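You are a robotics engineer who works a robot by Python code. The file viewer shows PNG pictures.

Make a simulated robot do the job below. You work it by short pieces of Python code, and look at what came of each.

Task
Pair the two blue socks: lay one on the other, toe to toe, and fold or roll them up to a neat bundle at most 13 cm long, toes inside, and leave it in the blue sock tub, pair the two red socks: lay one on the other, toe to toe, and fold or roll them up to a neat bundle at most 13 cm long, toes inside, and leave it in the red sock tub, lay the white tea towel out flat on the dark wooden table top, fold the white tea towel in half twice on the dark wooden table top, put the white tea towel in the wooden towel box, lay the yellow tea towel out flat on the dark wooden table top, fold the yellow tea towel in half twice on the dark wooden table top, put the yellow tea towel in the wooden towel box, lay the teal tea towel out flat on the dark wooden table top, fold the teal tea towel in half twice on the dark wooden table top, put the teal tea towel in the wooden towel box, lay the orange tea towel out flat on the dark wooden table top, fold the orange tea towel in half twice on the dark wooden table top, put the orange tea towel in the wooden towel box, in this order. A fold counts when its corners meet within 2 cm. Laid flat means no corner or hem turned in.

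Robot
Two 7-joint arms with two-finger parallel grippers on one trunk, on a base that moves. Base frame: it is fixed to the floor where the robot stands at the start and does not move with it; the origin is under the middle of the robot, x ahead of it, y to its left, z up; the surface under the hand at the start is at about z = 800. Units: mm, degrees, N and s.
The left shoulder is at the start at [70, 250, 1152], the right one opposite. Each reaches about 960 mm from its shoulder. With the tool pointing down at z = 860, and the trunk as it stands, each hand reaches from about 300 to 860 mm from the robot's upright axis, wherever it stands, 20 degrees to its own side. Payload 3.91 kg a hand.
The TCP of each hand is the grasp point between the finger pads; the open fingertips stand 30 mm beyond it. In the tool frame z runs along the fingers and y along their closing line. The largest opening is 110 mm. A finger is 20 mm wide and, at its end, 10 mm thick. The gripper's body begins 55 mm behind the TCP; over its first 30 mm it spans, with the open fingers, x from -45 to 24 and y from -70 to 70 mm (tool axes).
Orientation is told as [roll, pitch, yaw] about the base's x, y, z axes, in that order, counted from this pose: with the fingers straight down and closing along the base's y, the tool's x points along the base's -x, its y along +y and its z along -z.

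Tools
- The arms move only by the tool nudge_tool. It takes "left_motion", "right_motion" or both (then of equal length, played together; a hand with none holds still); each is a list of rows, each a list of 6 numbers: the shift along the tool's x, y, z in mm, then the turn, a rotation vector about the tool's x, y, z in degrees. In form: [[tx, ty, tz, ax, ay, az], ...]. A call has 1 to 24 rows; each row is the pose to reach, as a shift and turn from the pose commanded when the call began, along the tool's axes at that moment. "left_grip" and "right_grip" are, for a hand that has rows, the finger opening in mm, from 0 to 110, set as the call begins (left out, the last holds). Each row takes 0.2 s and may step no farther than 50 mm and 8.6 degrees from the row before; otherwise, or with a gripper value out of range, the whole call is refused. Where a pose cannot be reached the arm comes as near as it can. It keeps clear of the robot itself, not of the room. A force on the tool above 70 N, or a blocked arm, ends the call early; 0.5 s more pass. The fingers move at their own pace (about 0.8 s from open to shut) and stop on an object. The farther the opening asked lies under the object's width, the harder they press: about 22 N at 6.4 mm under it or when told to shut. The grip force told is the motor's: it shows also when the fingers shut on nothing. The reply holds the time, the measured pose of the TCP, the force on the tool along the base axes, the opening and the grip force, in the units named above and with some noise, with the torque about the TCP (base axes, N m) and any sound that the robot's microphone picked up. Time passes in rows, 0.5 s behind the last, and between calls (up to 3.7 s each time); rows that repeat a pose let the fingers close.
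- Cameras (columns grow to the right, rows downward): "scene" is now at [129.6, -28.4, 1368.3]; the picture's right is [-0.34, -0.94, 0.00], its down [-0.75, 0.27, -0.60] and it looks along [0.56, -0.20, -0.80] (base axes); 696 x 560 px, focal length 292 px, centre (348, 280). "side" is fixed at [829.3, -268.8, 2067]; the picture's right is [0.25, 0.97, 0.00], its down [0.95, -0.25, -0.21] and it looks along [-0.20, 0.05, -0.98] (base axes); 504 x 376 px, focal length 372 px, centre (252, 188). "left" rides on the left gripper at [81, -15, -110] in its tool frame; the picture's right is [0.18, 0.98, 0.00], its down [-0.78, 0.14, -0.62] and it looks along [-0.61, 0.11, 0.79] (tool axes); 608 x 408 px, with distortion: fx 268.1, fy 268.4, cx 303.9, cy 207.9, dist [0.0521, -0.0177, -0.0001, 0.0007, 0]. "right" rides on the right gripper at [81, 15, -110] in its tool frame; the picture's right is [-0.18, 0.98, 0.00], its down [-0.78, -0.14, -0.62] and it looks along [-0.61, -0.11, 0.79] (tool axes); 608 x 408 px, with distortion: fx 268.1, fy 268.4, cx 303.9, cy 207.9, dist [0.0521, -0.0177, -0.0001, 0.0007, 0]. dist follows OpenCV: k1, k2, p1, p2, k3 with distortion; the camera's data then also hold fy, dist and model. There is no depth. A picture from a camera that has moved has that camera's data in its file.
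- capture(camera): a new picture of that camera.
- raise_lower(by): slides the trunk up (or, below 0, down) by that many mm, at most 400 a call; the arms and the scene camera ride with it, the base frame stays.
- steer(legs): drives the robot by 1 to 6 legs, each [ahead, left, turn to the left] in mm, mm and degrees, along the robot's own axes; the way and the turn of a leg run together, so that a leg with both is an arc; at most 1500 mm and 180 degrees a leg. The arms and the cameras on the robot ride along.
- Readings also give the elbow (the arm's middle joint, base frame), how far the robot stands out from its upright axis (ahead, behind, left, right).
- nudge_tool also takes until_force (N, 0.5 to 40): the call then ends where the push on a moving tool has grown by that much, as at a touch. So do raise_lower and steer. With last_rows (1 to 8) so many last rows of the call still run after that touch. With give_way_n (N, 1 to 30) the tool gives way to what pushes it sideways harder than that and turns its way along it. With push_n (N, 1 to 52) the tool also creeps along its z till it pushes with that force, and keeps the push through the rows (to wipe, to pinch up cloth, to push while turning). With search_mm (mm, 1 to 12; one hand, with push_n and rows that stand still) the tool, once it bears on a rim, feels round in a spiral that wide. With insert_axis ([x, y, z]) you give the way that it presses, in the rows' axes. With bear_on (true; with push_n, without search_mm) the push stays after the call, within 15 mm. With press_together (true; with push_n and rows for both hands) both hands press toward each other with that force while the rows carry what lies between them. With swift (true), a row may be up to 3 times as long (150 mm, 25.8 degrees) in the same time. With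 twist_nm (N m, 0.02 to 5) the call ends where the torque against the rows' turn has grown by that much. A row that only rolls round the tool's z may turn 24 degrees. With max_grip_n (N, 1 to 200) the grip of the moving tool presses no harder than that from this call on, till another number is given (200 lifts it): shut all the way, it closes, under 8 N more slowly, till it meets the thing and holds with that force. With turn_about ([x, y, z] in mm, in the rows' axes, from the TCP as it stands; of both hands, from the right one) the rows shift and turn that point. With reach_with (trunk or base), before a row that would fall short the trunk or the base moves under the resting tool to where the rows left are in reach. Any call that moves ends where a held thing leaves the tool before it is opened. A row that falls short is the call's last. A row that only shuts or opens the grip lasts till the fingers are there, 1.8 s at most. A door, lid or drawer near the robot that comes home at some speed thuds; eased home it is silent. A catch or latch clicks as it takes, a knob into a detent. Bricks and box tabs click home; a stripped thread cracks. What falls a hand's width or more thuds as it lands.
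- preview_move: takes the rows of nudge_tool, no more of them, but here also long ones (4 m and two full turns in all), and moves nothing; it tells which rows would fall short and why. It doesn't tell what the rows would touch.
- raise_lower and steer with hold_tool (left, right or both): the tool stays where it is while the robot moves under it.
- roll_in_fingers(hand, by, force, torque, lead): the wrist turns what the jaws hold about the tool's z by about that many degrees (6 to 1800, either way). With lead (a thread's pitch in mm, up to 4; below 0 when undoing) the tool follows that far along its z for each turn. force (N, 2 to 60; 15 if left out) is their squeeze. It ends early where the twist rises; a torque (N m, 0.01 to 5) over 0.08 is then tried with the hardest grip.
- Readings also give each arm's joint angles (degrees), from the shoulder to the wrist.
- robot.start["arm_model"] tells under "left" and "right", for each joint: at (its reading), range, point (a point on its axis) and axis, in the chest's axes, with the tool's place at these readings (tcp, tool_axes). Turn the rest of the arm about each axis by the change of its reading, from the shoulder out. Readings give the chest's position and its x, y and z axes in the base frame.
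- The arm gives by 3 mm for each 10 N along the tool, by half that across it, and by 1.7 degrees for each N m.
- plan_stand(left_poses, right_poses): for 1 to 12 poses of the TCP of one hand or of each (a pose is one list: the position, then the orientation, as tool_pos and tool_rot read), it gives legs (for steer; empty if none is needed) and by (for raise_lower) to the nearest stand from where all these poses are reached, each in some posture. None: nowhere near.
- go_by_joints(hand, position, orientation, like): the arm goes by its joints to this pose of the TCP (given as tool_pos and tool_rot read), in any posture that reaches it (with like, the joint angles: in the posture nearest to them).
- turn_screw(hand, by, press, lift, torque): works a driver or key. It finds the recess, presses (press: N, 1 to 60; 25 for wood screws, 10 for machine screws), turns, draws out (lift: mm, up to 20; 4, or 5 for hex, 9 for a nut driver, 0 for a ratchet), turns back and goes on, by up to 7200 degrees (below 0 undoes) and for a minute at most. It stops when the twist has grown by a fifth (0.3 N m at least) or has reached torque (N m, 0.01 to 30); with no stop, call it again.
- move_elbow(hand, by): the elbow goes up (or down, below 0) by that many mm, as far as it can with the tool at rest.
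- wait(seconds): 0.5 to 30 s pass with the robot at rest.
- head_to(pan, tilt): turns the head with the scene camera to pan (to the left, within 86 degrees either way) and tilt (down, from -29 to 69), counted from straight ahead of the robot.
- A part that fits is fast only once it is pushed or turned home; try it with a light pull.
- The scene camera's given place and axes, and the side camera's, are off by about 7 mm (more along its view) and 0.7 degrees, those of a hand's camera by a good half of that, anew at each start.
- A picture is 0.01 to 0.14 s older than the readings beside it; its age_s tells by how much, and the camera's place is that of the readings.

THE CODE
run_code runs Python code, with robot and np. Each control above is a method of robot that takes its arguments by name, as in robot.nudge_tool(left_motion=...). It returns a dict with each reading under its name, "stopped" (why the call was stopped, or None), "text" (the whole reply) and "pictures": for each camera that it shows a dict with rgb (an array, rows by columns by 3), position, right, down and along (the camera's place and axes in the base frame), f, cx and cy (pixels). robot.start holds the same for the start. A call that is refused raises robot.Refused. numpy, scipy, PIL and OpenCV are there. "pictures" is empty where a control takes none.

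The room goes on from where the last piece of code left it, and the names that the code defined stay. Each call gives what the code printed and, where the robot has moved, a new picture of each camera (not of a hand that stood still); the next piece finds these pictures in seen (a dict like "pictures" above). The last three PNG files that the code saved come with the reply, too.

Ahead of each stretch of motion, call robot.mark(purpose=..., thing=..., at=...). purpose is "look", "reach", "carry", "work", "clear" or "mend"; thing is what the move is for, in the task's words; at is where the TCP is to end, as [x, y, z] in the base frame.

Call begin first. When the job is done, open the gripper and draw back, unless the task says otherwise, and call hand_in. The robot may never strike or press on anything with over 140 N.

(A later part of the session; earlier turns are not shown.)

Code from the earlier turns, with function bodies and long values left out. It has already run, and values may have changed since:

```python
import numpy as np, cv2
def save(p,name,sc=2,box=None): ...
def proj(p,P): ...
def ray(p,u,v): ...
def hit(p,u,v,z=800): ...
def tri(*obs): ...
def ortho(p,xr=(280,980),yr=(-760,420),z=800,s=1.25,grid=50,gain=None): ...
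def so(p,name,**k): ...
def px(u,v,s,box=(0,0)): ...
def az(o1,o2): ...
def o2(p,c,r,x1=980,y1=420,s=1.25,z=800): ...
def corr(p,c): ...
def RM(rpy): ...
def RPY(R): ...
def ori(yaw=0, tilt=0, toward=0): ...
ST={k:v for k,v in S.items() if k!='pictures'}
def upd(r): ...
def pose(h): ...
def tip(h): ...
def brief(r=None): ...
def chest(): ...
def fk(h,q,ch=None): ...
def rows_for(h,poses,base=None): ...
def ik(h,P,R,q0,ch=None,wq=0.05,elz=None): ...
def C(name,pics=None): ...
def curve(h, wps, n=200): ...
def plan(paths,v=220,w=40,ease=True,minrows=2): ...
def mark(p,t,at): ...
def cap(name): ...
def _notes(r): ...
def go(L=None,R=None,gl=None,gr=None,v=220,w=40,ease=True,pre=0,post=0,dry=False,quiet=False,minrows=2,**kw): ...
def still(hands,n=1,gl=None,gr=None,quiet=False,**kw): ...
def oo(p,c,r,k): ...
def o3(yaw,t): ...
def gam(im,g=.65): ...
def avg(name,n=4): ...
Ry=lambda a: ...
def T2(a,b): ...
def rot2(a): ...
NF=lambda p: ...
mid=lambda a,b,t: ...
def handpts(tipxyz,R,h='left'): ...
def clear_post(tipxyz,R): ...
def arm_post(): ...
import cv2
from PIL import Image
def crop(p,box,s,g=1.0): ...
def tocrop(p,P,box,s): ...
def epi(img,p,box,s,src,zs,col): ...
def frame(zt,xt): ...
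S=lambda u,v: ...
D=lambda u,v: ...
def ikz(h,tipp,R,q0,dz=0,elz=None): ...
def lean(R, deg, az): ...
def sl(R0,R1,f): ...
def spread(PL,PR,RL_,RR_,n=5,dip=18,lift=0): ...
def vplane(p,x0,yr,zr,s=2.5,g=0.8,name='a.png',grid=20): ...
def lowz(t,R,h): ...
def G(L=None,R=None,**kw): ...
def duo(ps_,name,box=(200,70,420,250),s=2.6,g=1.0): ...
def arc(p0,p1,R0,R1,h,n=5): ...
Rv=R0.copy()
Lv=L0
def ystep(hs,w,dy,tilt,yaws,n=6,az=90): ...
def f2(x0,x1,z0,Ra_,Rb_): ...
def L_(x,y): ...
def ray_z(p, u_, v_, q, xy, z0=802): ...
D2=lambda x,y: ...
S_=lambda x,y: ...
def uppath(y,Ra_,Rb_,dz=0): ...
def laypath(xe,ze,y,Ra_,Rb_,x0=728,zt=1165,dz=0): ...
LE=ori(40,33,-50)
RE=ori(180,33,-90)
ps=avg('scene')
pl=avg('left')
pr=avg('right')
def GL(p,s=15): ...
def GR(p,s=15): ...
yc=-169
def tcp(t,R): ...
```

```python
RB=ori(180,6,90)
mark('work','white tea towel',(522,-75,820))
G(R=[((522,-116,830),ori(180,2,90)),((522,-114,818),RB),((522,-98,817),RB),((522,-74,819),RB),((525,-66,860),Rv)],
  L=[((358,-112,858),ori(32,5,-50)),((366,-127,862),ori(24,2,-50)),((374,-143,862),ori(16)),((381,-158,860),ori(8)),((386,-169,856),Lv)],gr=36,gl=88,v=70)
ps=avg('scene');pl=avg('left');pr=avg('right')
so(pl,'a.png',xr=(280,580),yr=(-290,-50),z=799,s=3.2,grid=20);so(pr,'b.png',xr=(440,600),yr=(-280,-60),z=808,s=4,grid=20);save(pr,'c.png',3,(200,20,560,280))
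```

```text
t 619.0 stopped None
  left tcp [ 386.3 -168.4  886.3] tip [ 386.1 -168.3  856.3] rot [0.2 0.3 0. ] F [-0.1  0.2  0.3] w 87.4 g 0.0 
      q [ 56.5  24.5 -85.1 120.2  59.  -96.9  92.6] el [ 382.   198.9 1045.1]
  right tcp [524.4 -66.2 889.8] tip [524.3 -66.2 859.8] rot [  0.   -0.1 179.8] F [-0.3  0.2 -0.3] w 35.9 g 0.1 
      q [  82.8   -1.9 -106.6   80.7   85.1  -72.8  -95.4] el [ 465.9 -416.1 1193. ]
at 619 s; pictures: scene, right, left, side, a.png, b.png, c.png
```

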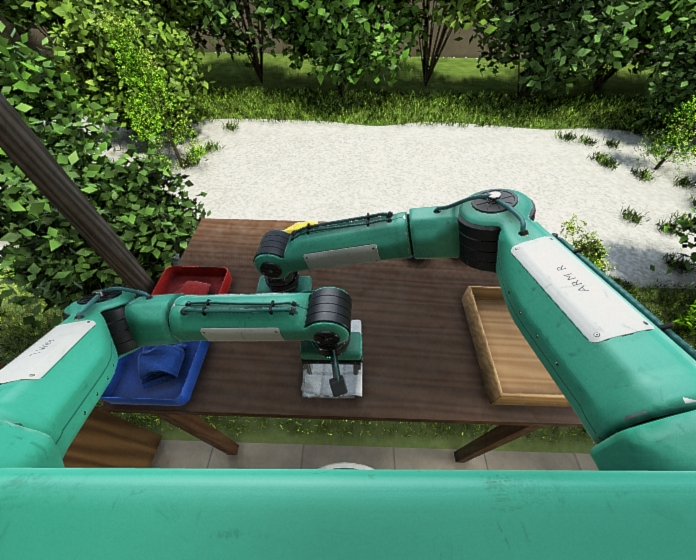

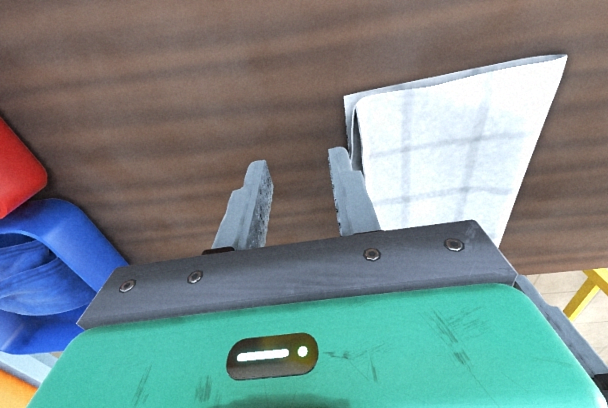

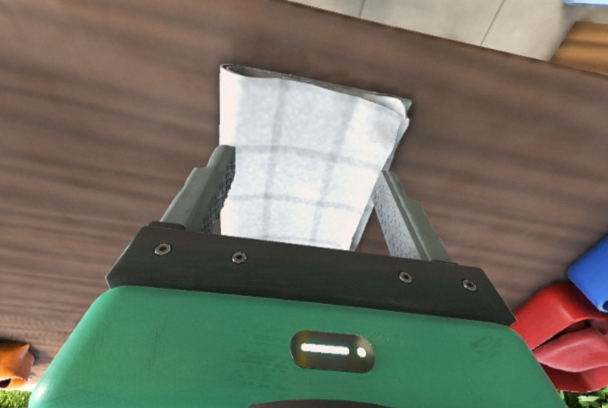

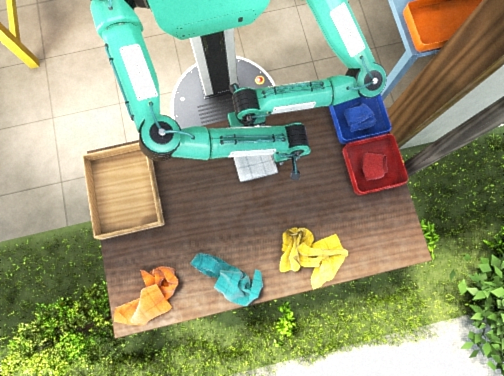

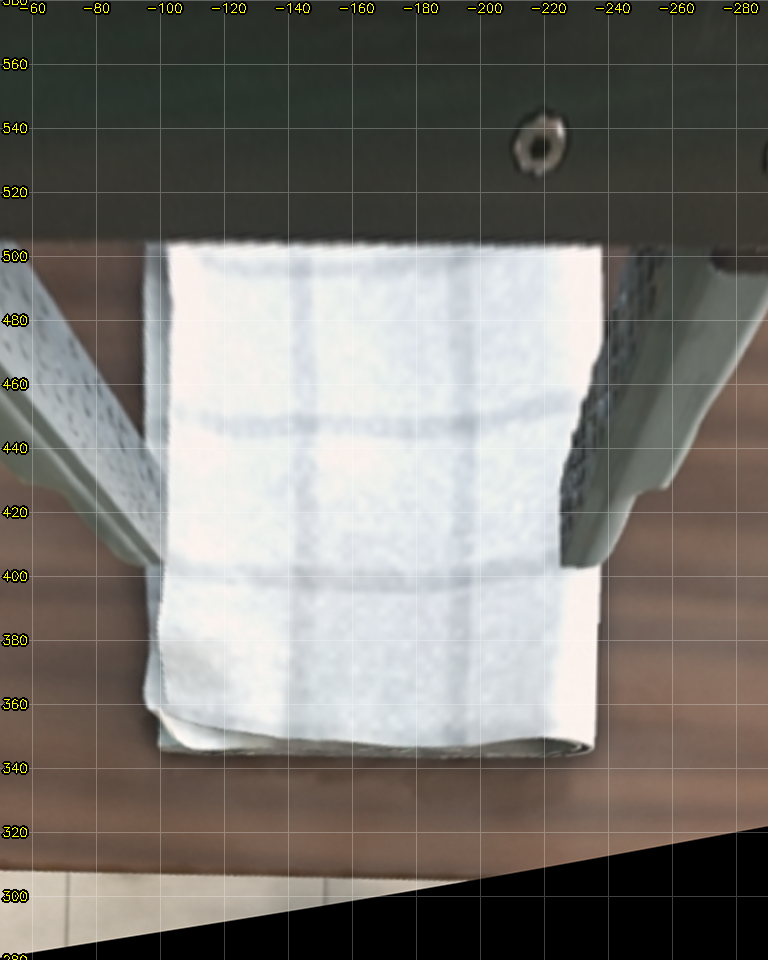

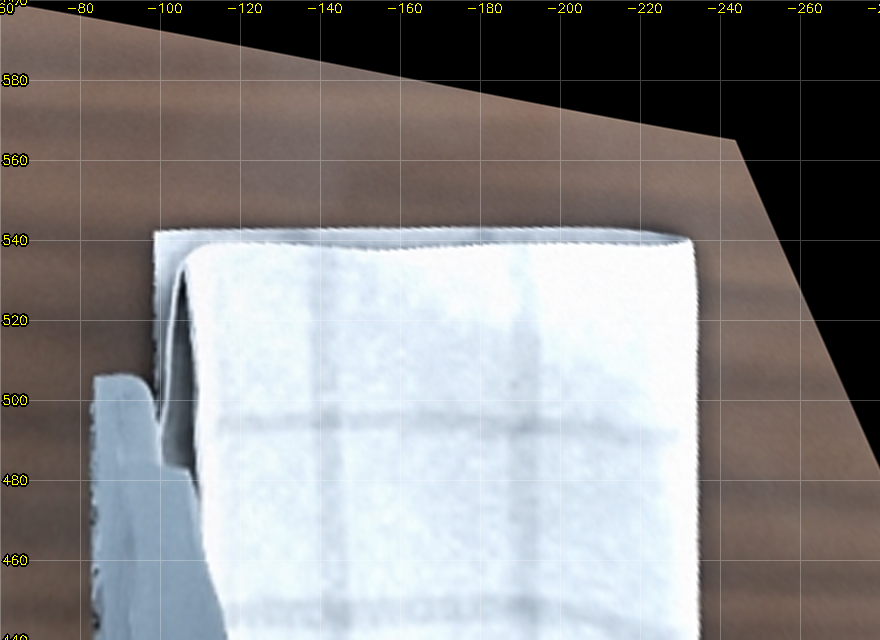

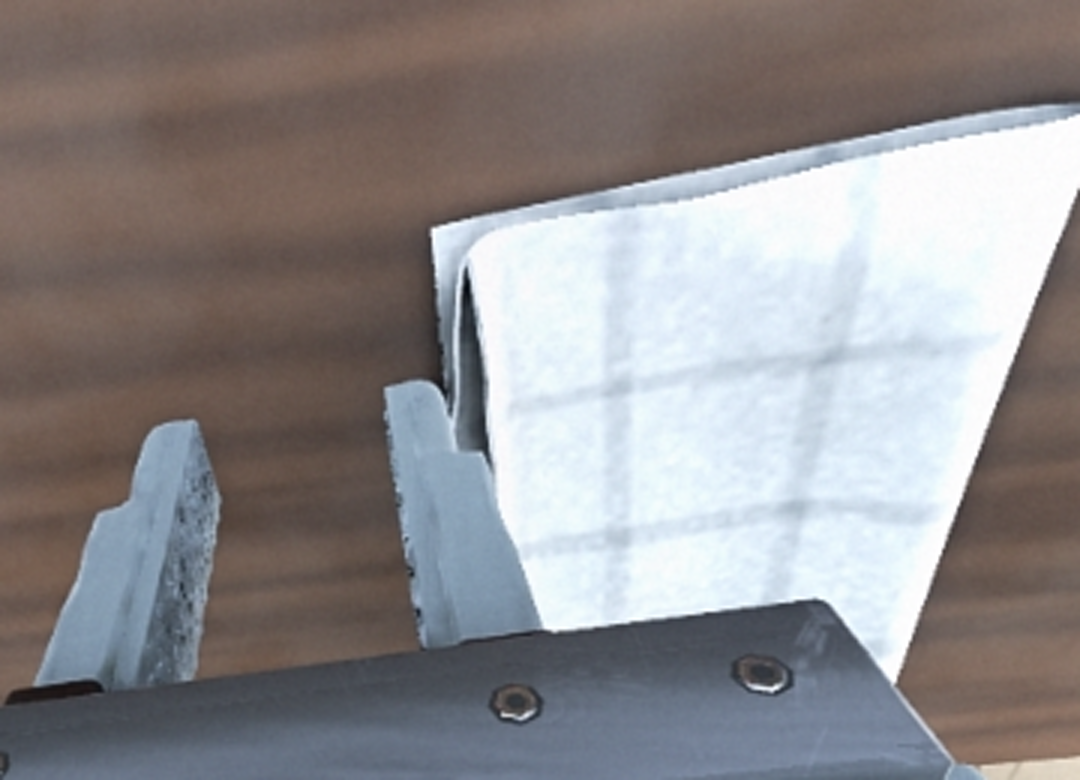

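```python
mark('reach','white tea towel',(386,-167,803))
G(L=[((386,-167,845),Lv),((386,-167,825),Lv),((386,-167,806),Lv)],
  R=[((520,-200,885),ori(155)),((480,-330,890),lean(ori(120,5,90),8,0)),((380,-375,880),GR(25))],gr=50,v=200,w=45,quiet=True)
still(['left'],3,push_n=6,quiet=True); print(tip('left'),ST['left_wrist_force'])
mark('carry','white tea towel',(318,-167,803))
t=tip('left')
go(L=[((318,-167,t[2]),Lv)],v=60,push_n=6)
ps=avg('scene');pl=avg('left');pr=avg('right')
so(pl,'a.png',xr=(240,480),yr=(-290,-50),z=800,s=3.6,grid=20);save(pr,'b.png',2)
```

```text
[ 386.3 -168.9  803.6] [0.1, 0.3, 4.5]
t 625.4 stopped None
  left tcp [ 319.9 -166.6  832.6] tip [ 320.  -166.6  802.6] rot [ 0.  -0.2  0. ] F [2.8 0.3 6.1] w 87.4 g 0.0 
      q [ 49.1  25.1 -91.7 123.8  48.3 -94.6  97.5] el [ 351.  203. 1007.]
  right tcp [ 367.8 -381.9  906. ] tip [ 380.1 -374.   879.8] rot [-25.9 -13.9  96.5] F [-0.3  0.3  0.2] w 49.9 g 0.1 
      q [  68.6   60.9 -109.6  143.6   24.9  -62.9    5.1] el [ 264.1 -789.  1167. ]
at 626 s; pictures: scene, right, left, side, a.png, b.png
```

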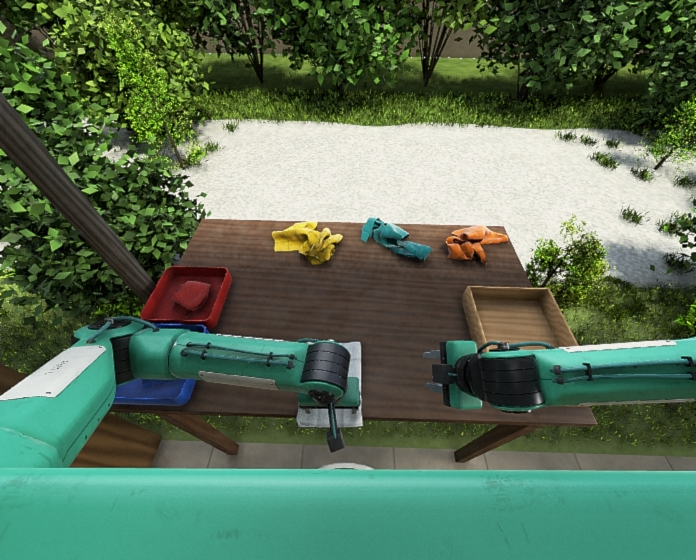

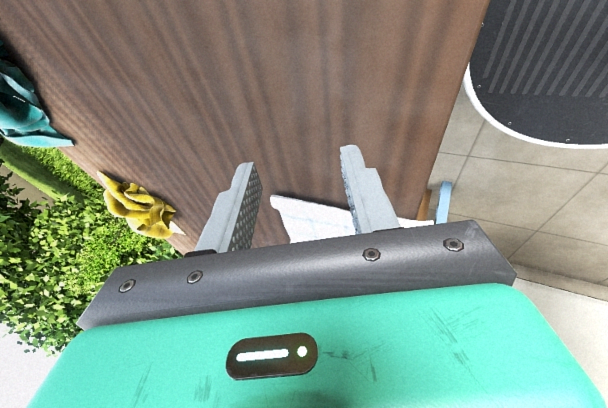

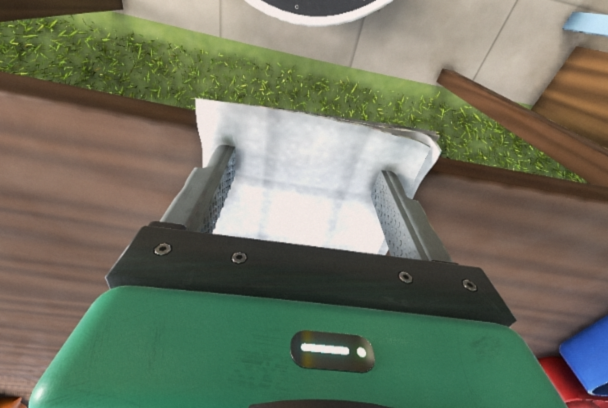

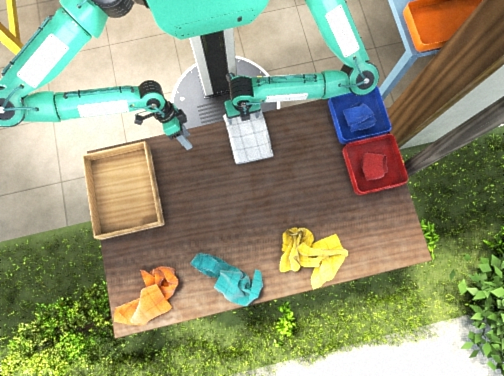

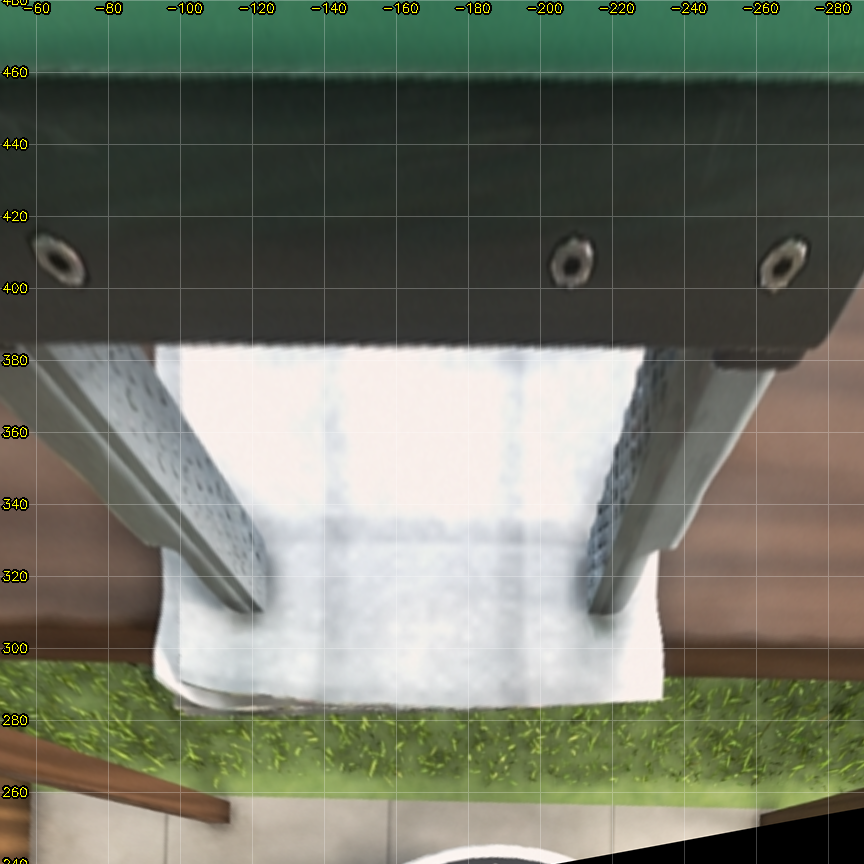

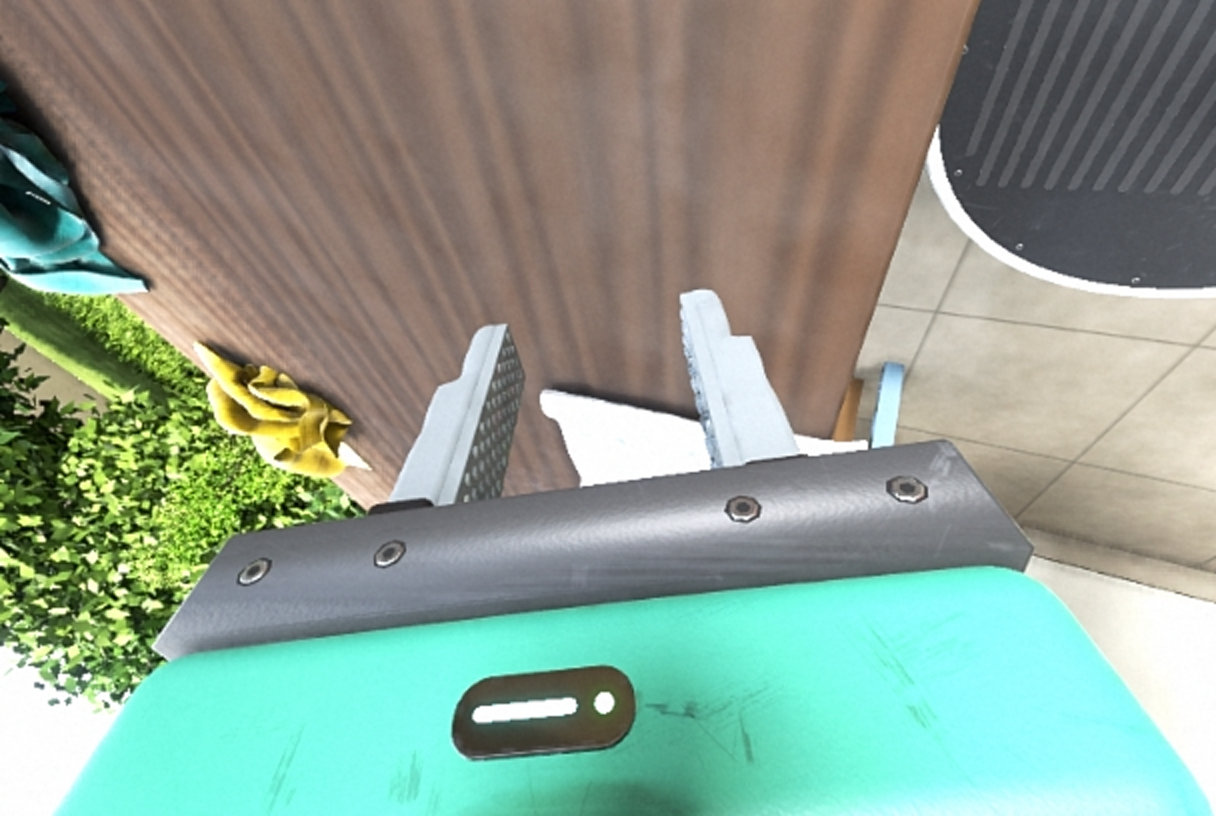

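```python
t=tip('left')
WL=[((312,-160,850),lean(ori(-8),3,0)),((290,-120,865),sl(Lv,GL(60),.45)),((262,-112,840),sl(Lv,GL(60),.8)),((258,-121,803),GL(60))]
WR=[((365,-330,870),GR(28)),((320,-290,855),GR(36)),((270,-245,832),GR(50)),((258,-213,809),GR(60))]
r=go(L=WL,R=WR,v=150,w=45,dry=True)
```

```text
16 rows; left hand would fall short: row 8, 9, 10, 11, 12, 13, 14, 15, 16 (row 8: the arm would meet the robot's body; short by 8.0 mm and 7.0 degrees; another posture of the arm reaches the last pose; with reach_with the robot looks for a place from which the rows are in reach)
right hand would fall short: row 5, 6, 7, 8 (row 5: joint 4 at its end (1 is at the shoulder); short by 12.0 mm and 2.0 degrees; another posture of the arm reaches the last pose; with reach_with the robot looks for a place from which the rows are in reach)
at 626 s; pictures: scene, side
```

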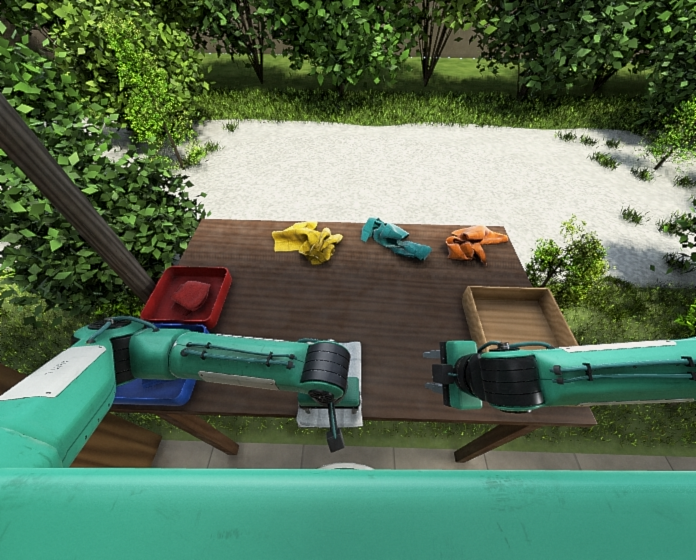

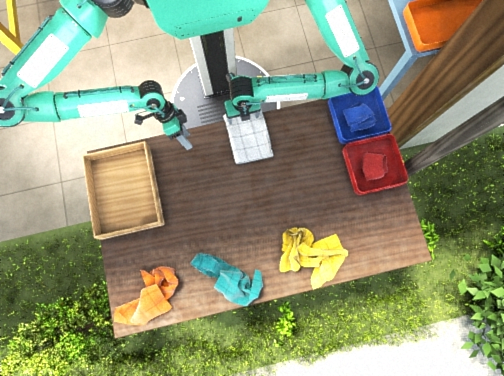

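```python
def sh(W,d): return [(np.array(p,float)+d,R) for p,R in W]
for b in (60,90,120):
    WL=[((314,-167,845),Lv),((275+b-25,-135,850),sl(Lv,GL(60),.45)),((255+b,-119,830),sl(Lv,GL(60),.85)),((258+b,-121,803),GL(60)),((300+b,-121,801),GL(60))]
    WR=[((375,-350,875),GR(26)),((290+b,-300,855),GR(36)),((262+b,-240,830),GR(52)),((258+b,-213,809),GR(60)),((299+b,-213,807),GR(60))]
    print(b);r=go(L=WL,R=WR,v=150,w=45,dry=True)
```

```text
60
18 rows; left hand would fall short: row 10, 11, 12, 13, 14, 15, 16 (row 10: the arm would meet the robot's body; short by 6.0 mm and 8.0 degrees; another posture of the arm reaches the last pose; with reach_with the robot looks for a place from which the rows are in reach)
90
18 rows; every row is in reach
120
18 rows; every row is in reach
at 626 s; pictures: scene, side
```

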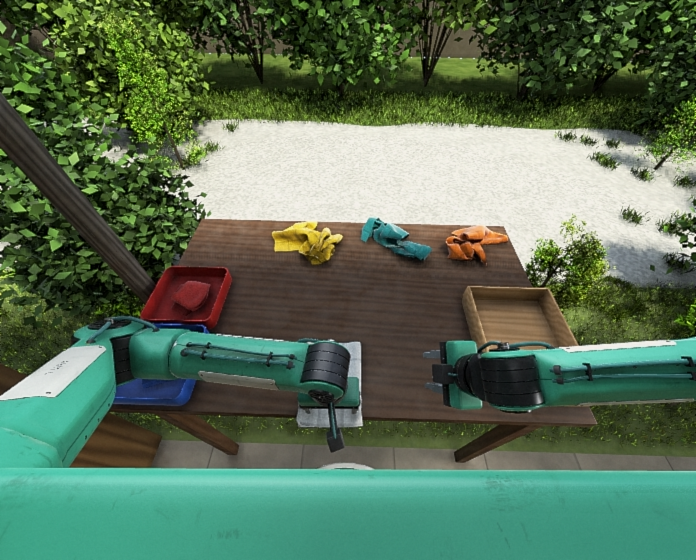

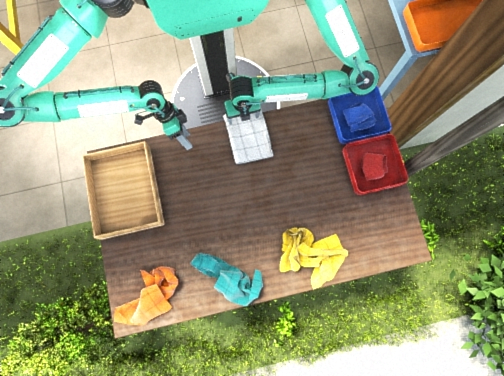

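```python
t=tip('left')
go(L=[((313,-167,t[2]),Lv),((312,-167,t[2]+12),Lv),((312,-167,848),Lv)],v=70,ease=False,quiet=True)
mark('reach','white tea towel',(258,-121,803))
upd(robot.steer(legs=[[-100,0,0]]));print(ST['robot x, y, heading'],ST['stopped'])
WL=[((240,-138,850),sl(Lv,GL(60),.45)),((253,-120,830),sl(Lv,GL(60),.85)),((256,-121,803),GL(60))]
WR=[((285,-310,858),GR(35)),((260,-245,832),GR(52)),((256,-213,809),GR(60))]
G(L=WL,R=WR,gl=50,v=150,w=45)
ps=avg('scene');pl=avg('left');pr=avg('right')
save(pl,'a.png',2);save(pr,'b.png',2);so(ps,'c.png',xr=(230,520),yr=(-300,-50),z=802,s=3.2,grid=20)
```

```text
[-102.8, -196.6, 0.1] None
t 632.7 stopped None
  left tcp [ 231.4 -112.7  817. ] tip [ 256.5 -120.5  802.5] rot [  60.9   -7.4 -103.2] F [0.2 0.5 0.2] w 50.4 g 0.1 
      q [  66.    16.8 -146.8  128.2  -23.5 -103.2   46. ] el [ 314.9  158.1 1077.9]
  right tcp [ 231.8 -220.5  823.5] tip [ 256.8 -212.7  808.9] rot [-60.6  -7.7 103. ] F [-0.1  0.1  0.7] w 49.9 g 0.0 
      q [  43.9   25.5 -118.2  125.1  -32.4  -93.8   18.5] el [ 219.  -604.   978.2]
at 633 s; pictures: scene, right, left, side, a.png, b.png, c.png
```

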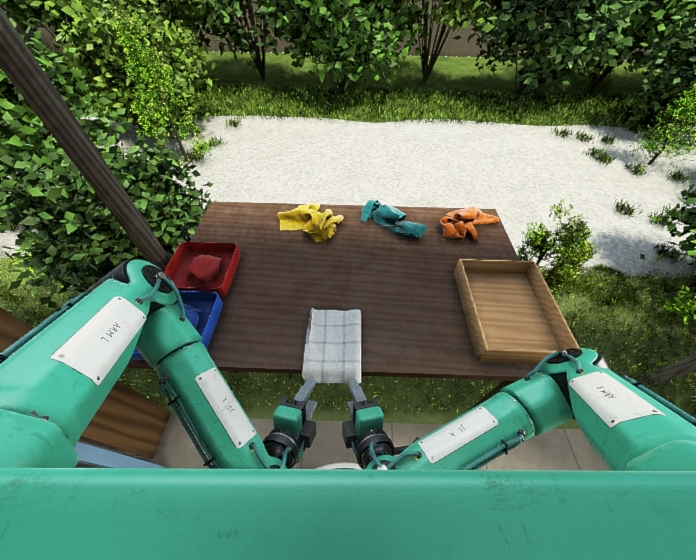

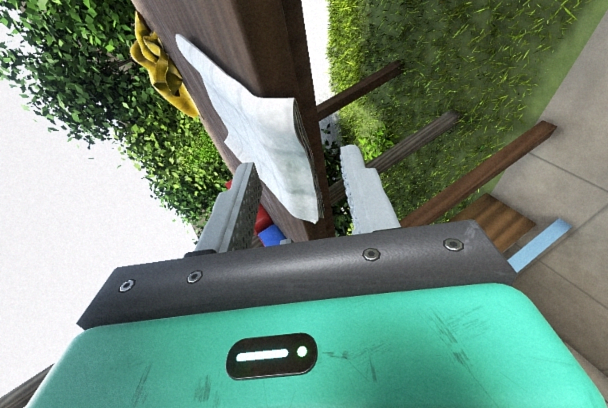

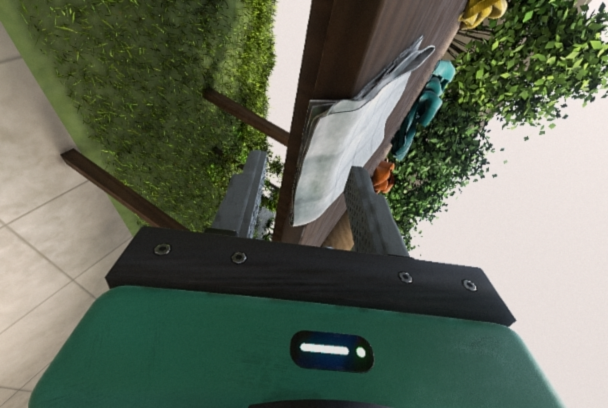

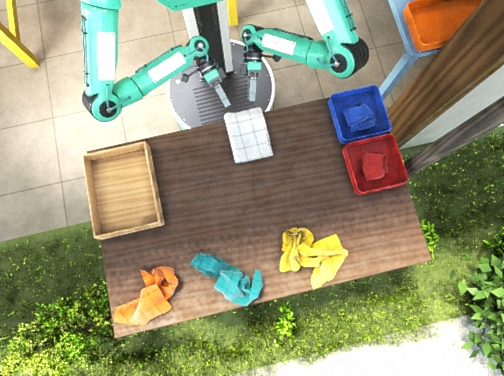

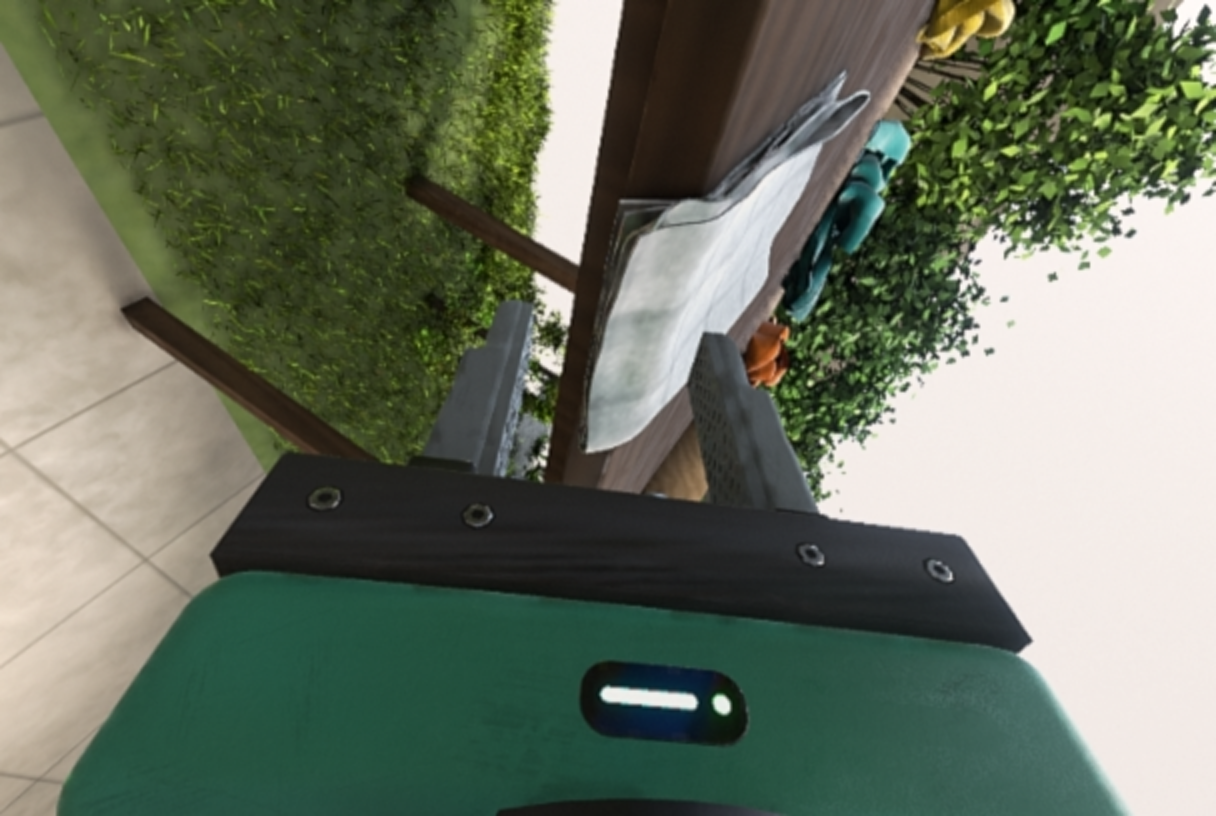

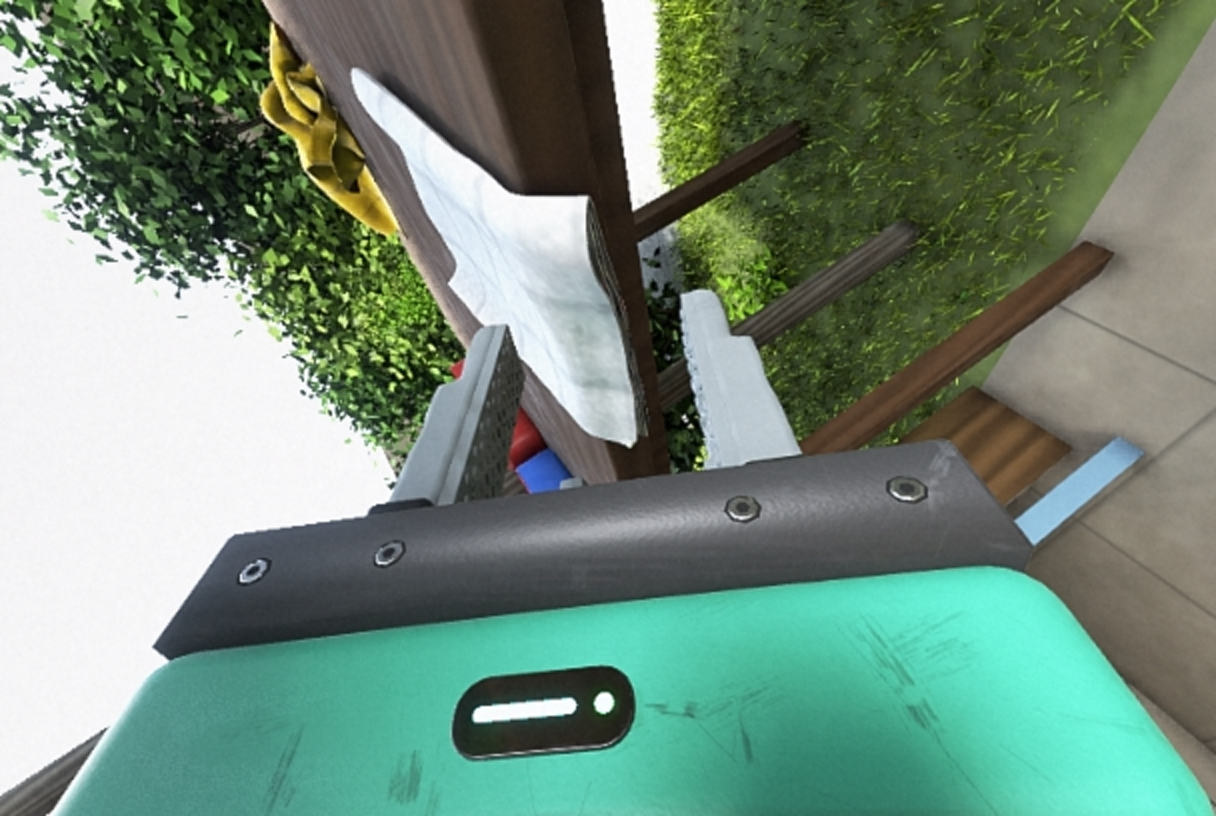

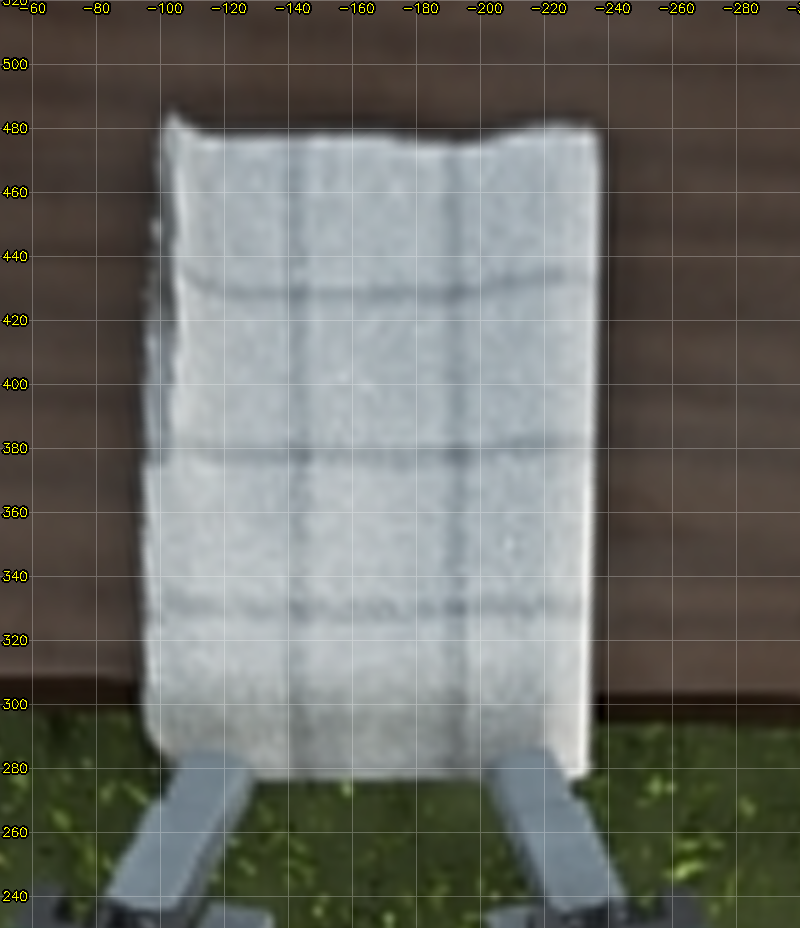

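```python
def hity(p,u,v,y):
    d=ray(p,u,v);return p['position']+d*(y-p['position'][1])/d[1]
print('L hem',hity(pl,310,100,-98),'edge',hity(pl,350,99,-96),'spine hem',hity(pl,292,225,-233))
print('R hem',hity(pr,296,99,-233),'edge',hity(pr,259,97,-235),'open hem',hity(pr,320,220,-98))
print(tri((pl,292,225),(pr,295,99)),tri((pl,310,100),(pr,322,219)))
def sideview(p,y,xr=(230,340),zr=(760,850),s=8):
    xs=np.arange(xr[0],xr[1],1/s);zs=np.arange(zr[1],zr[0],-1/s);X,Z=np.meshgrid(xs,zs)
    uv=proj(p,np.stack([X,np.full_like(X,y),Z],-1)).astype(np.float32)
    im=gam(cv2.remap(p['rgb'],uv[...,0],uv[...,1],cv2.INTER_CUBIC),.7).copy()
    for x in range(xr[0],xr[1],10):
        c=int((x-xr[0])*s);cv2.line(im,(c,0),(c,im.shape[0]),(200,200,200),1);cv2.putText(im,str(x),(c+2,12),0,.42,(255,255,0),1)
    for z in range(zr[0],zr[1],10):
        r=int((zr[1]-z)*s);cv2.line(im,(0,r),(im.shape[1],r),(200,200,200),1);cv2.putText(im,str(z),(2,r-2),0,.42,(255,255,0),1)
    return im
Image.fromarray(sideview(pl,-98)).save('a.png');Image.fromarray(sideview(pr,-234)).save('b.png')
```

```text
L hem [290.6 -98.  777. ] edge [308.9 -96.  796.8] spine hem [ 286.5 -233.   786.3]
R hem [ 285.4 -233.   789.5] edge [ 302.1 -235.   805.7] open hem [289.3 -98.  789.9]
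(array([ 286.6, -232.1,  787.9]), [1.4875421490456782, 1.4875421490452914]) (array([288.6, -95.5, 782.9]), [4.478766326492763, 4.4787663264928925])
at 633 s; pictures: a.png, b.png
```

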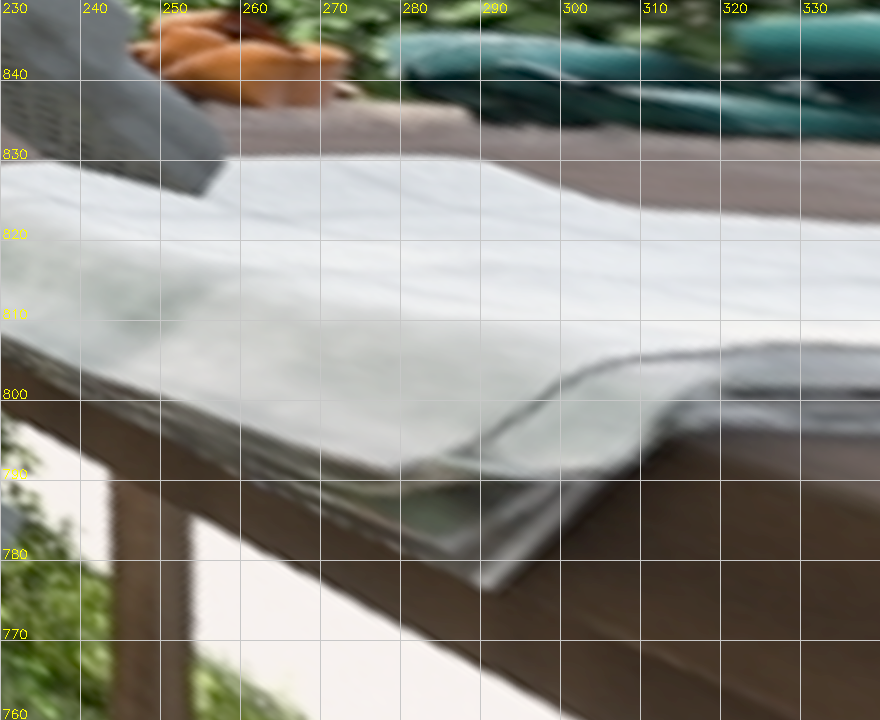

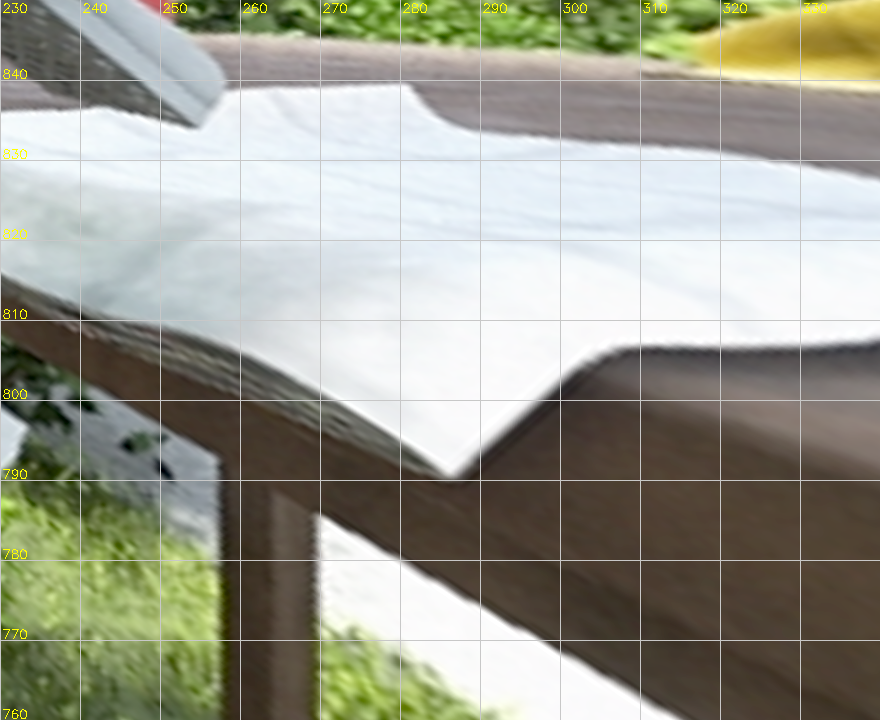

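```python
for p in (75,85):
    WL=[((272,-121,799),GL(p-5)),((303,-121,800),GL(p))]
    WR=[((270,-212,806),GR(p-5)),((299,-212,807),GR(p))]
    r=go(L=WL,R=WR,v=60,w=35,dry=True)
    # and the lift after it
    WL+=[((312,-121,835),GL(p-20)),((360,-121,920),GL(35)),((430,-121,1010),GL(8))]
    WR+=[((308,-212,842),GR(p-20)),((356,-212,927),GR(35)),((426,-212,1017),GR(8))]
    r=go(L=WL,R=WR,v=150,w=40,dry=True)
```

```text
6 rows; every row is in reach
13 rows; every row is in reach
7 rows; every row is in reach
15 rows; every row is in reach
at 633 s; pictures: scene, side
```

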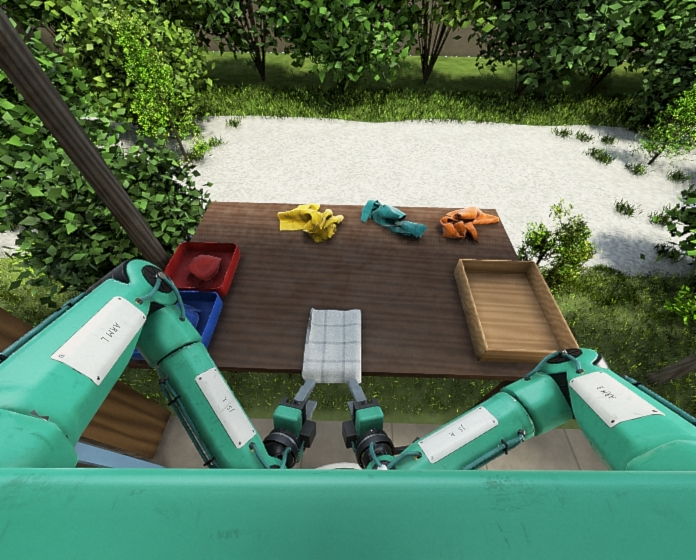

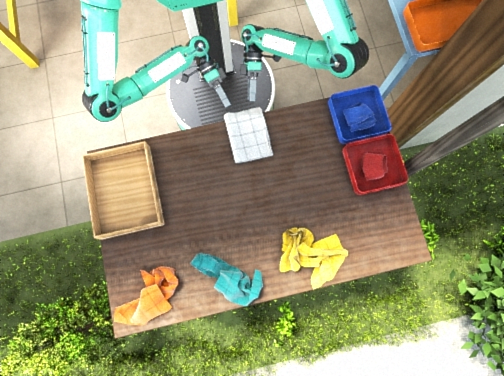

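```python
mark('reach','white tea towel',(303,-121,770))
G(L=[((272,-121,799),GL(80)),((303,-121,800),GL(85))],R=[((270,-212,806),GR(80)),((299,-212,807),GR(85))],gl=62,gr=62,v=60,w=35)
pl=avg('left');pr=avg('right')
Image.fromarray(np.hstack([crop(pl,(190,50,420,260),3,0.6),crop(pr,(190,50,420,260),3,.8)])).save('a.png')
Image.fromarray(np.hstack([sideview(pl,-108,xr=(260,340),s=7),sideview(pr,-226,xr=(260,340),s=7)])).save('b.png')
```

```text
t 635.1 stopped None
  left tcp [ 274.3 -113.6  802.8] tip [ 303.2 -121.3  800.1] rot [  84.8   -1.4 -104.8] F [0.4 0.9 0.1] w 62.4 g 0.0 
      q [  54.1   22.9 -138.7  112.6  -50.6 -104.8   33.7] el [ 263.   195.8 1019.1]
  right tcp [ 270.4 -220.1  809.9] tip [ 299.3 -212.4  807.4] rot [-85.2  -1.1 104.9] F [ 0.1 -0.4  1.1] w 61.9 g 0.0 
      q [  38.9   24.6 -118.   110.2  -59.1  -93.3   19. ] el [ 196.  -597.9  956. ]
at 635 s; pictures: scene, right, left, side, a.png, b.png
```

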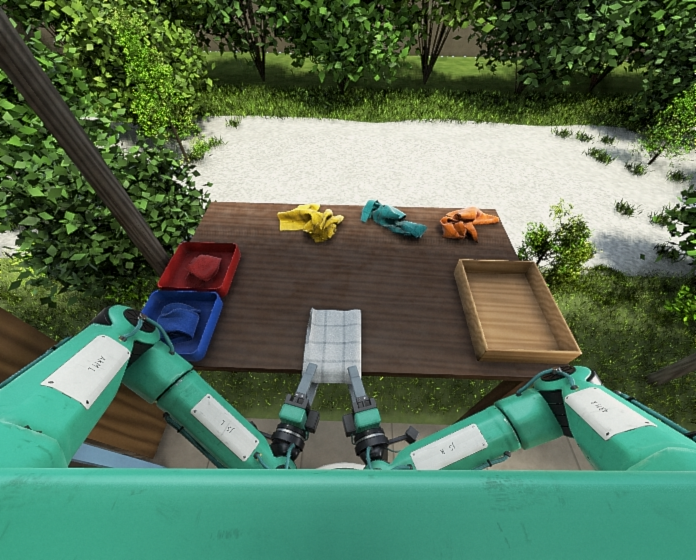

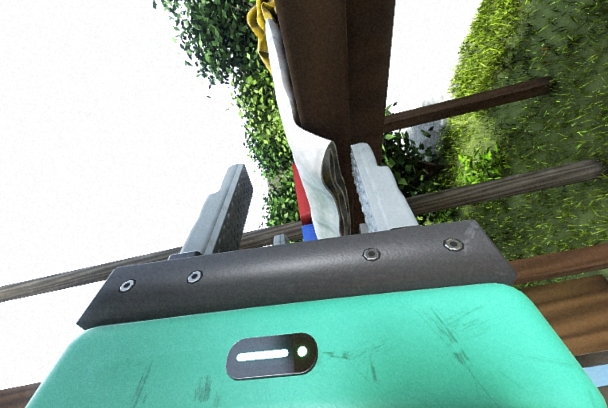

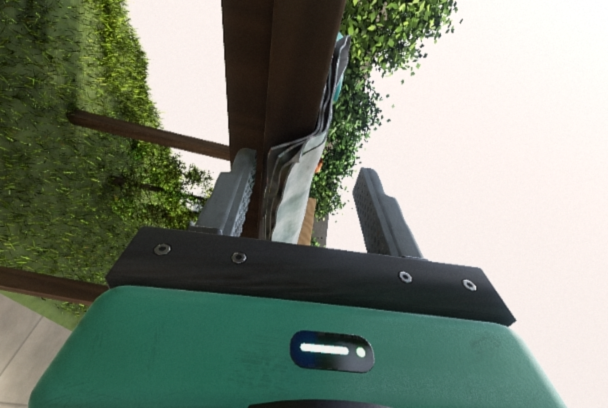

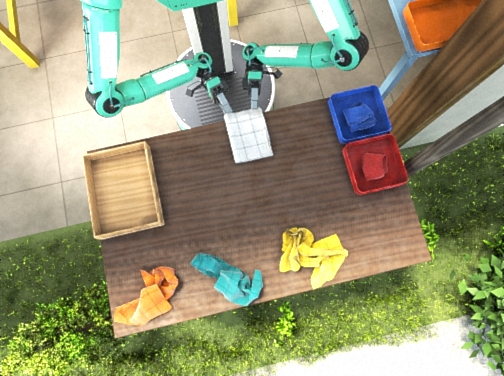

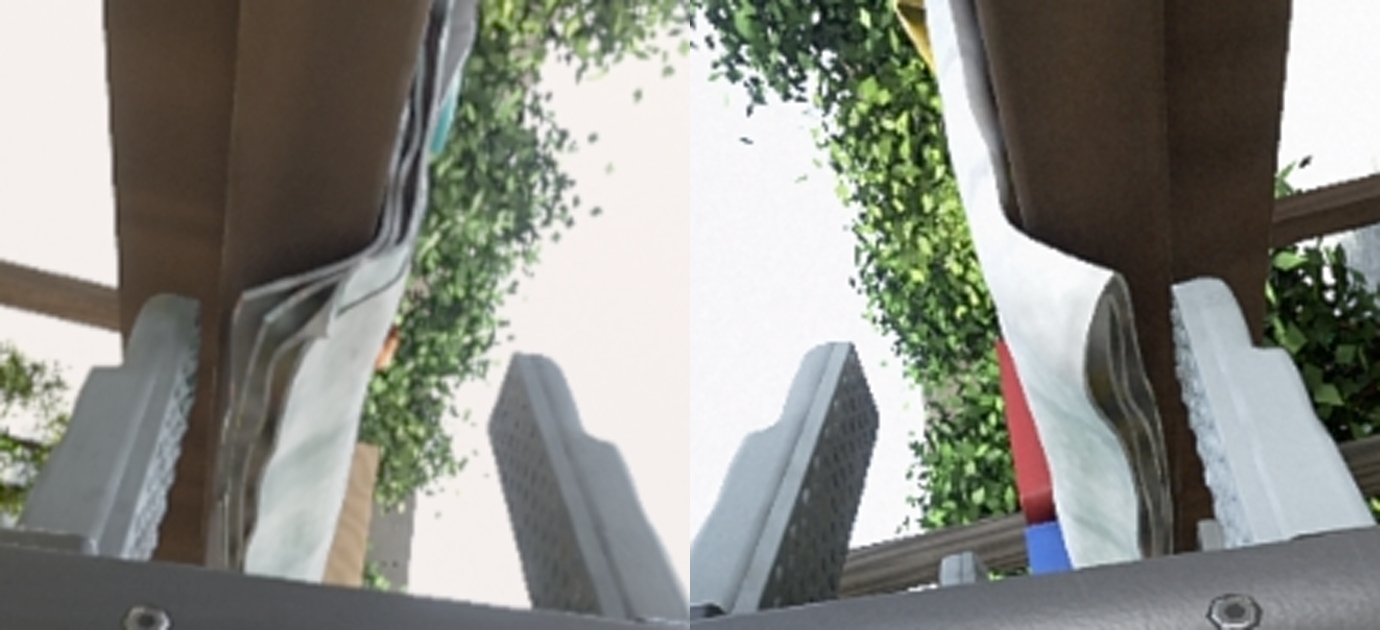

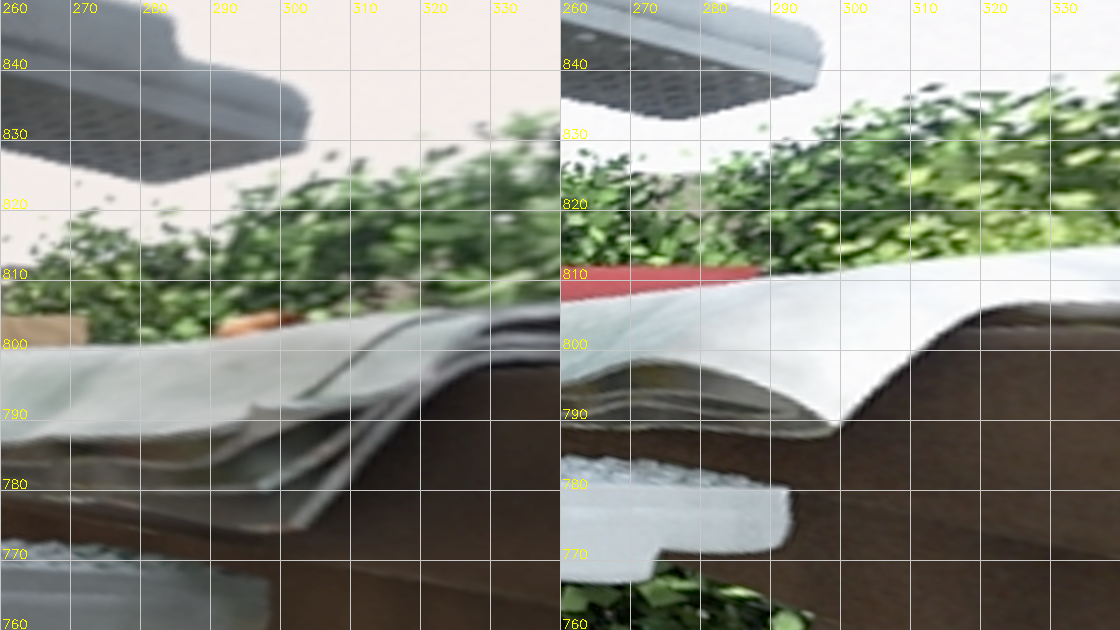

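```python
for y in(-94,-98,-102):print(y,'L hem',hity(pl,271,147,y),'edge',hity(pl,315,129,y))
for y in(-230,-234):print(y,'R hem',hity(pr,332,141,y),'edge',hity(pr,299,126,y))
for h in('left','right'):
    p,Rr=pose(h);t=tip(h);w=ST[h+'_gripper_width']
    print(h,[np.round(t+a*10*Rr[:,0]+b*w/2*Rr[:,1],1) for a in(1,-1) for b in(1,-1)])
```

```text
-94 L hem [287.3 -94.  777.3] edge [309.6 -94.  797.3]
-98 L hem [291.8 -98.  776.5] edge [315.2 -98.  797.5]
-102 L hem [ 296.4 -102.   775.8] edge [ 320.8 -102.   797.7]
-230 R hem [ 293.8 -230.   789.2] edge [ 312.1 -230.   804.2]
-234 R hem [ 289.  -234.   789.8] edge [ 306.6 -234.   804.2]
left [array([ 308.6, -111.6,  830.9]), array([ 302.8, -111.6,  768.8]), array([ 303.5, -130.9,  831.4]), array([ 297.7, -131. ,  769.3])]
right [array([ 299.2, -222.1,  776.4]), array([ 304.5, -221.9,  838. ]), array([ 294.1, -202.8,  776.7]), array([ 299.4, -202.6,  838.4])]
at 635 s; pictures: none, as the robot has not moved
```

```python
still(['left','right'],4,push_n=3.5)
pl=avg('left');pr=avg('right')
Image.fromarray(np.hstack([crop(pl,(190,50,420,260),3,0.6),crop(pr,(190,50,420,260),3,.8)])).save('a.png')
```

```text
t 636.4 stopped None
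  left tcp [ 279.4 -115.4  802.9] tip [ 308.3 -123.1  800.2] rot [  84.8   -1.4 -104.8] F [0.5 1.  0.2] w 62.4 g 0.1 
      q [  54.3   22.9 -138.3  112.3  -50.2 -104.2   33.8] el [ 264.   196.1 1020.1]
  right tcp [ 274.8 -219.   809.2] tip [ 303.7 -211.3  806.7] rot [-85.2  -1.1 104.9] F [-0.1 -0.3  1.4] w 61.9 g 0.0 
      q [  39.1   24.5 -117.7  109.8  -58.8  -92.8   19.2] el [ 196.9 -598.   955.9]
at 636 s; pictures: scene, right, left, side, a.png
```

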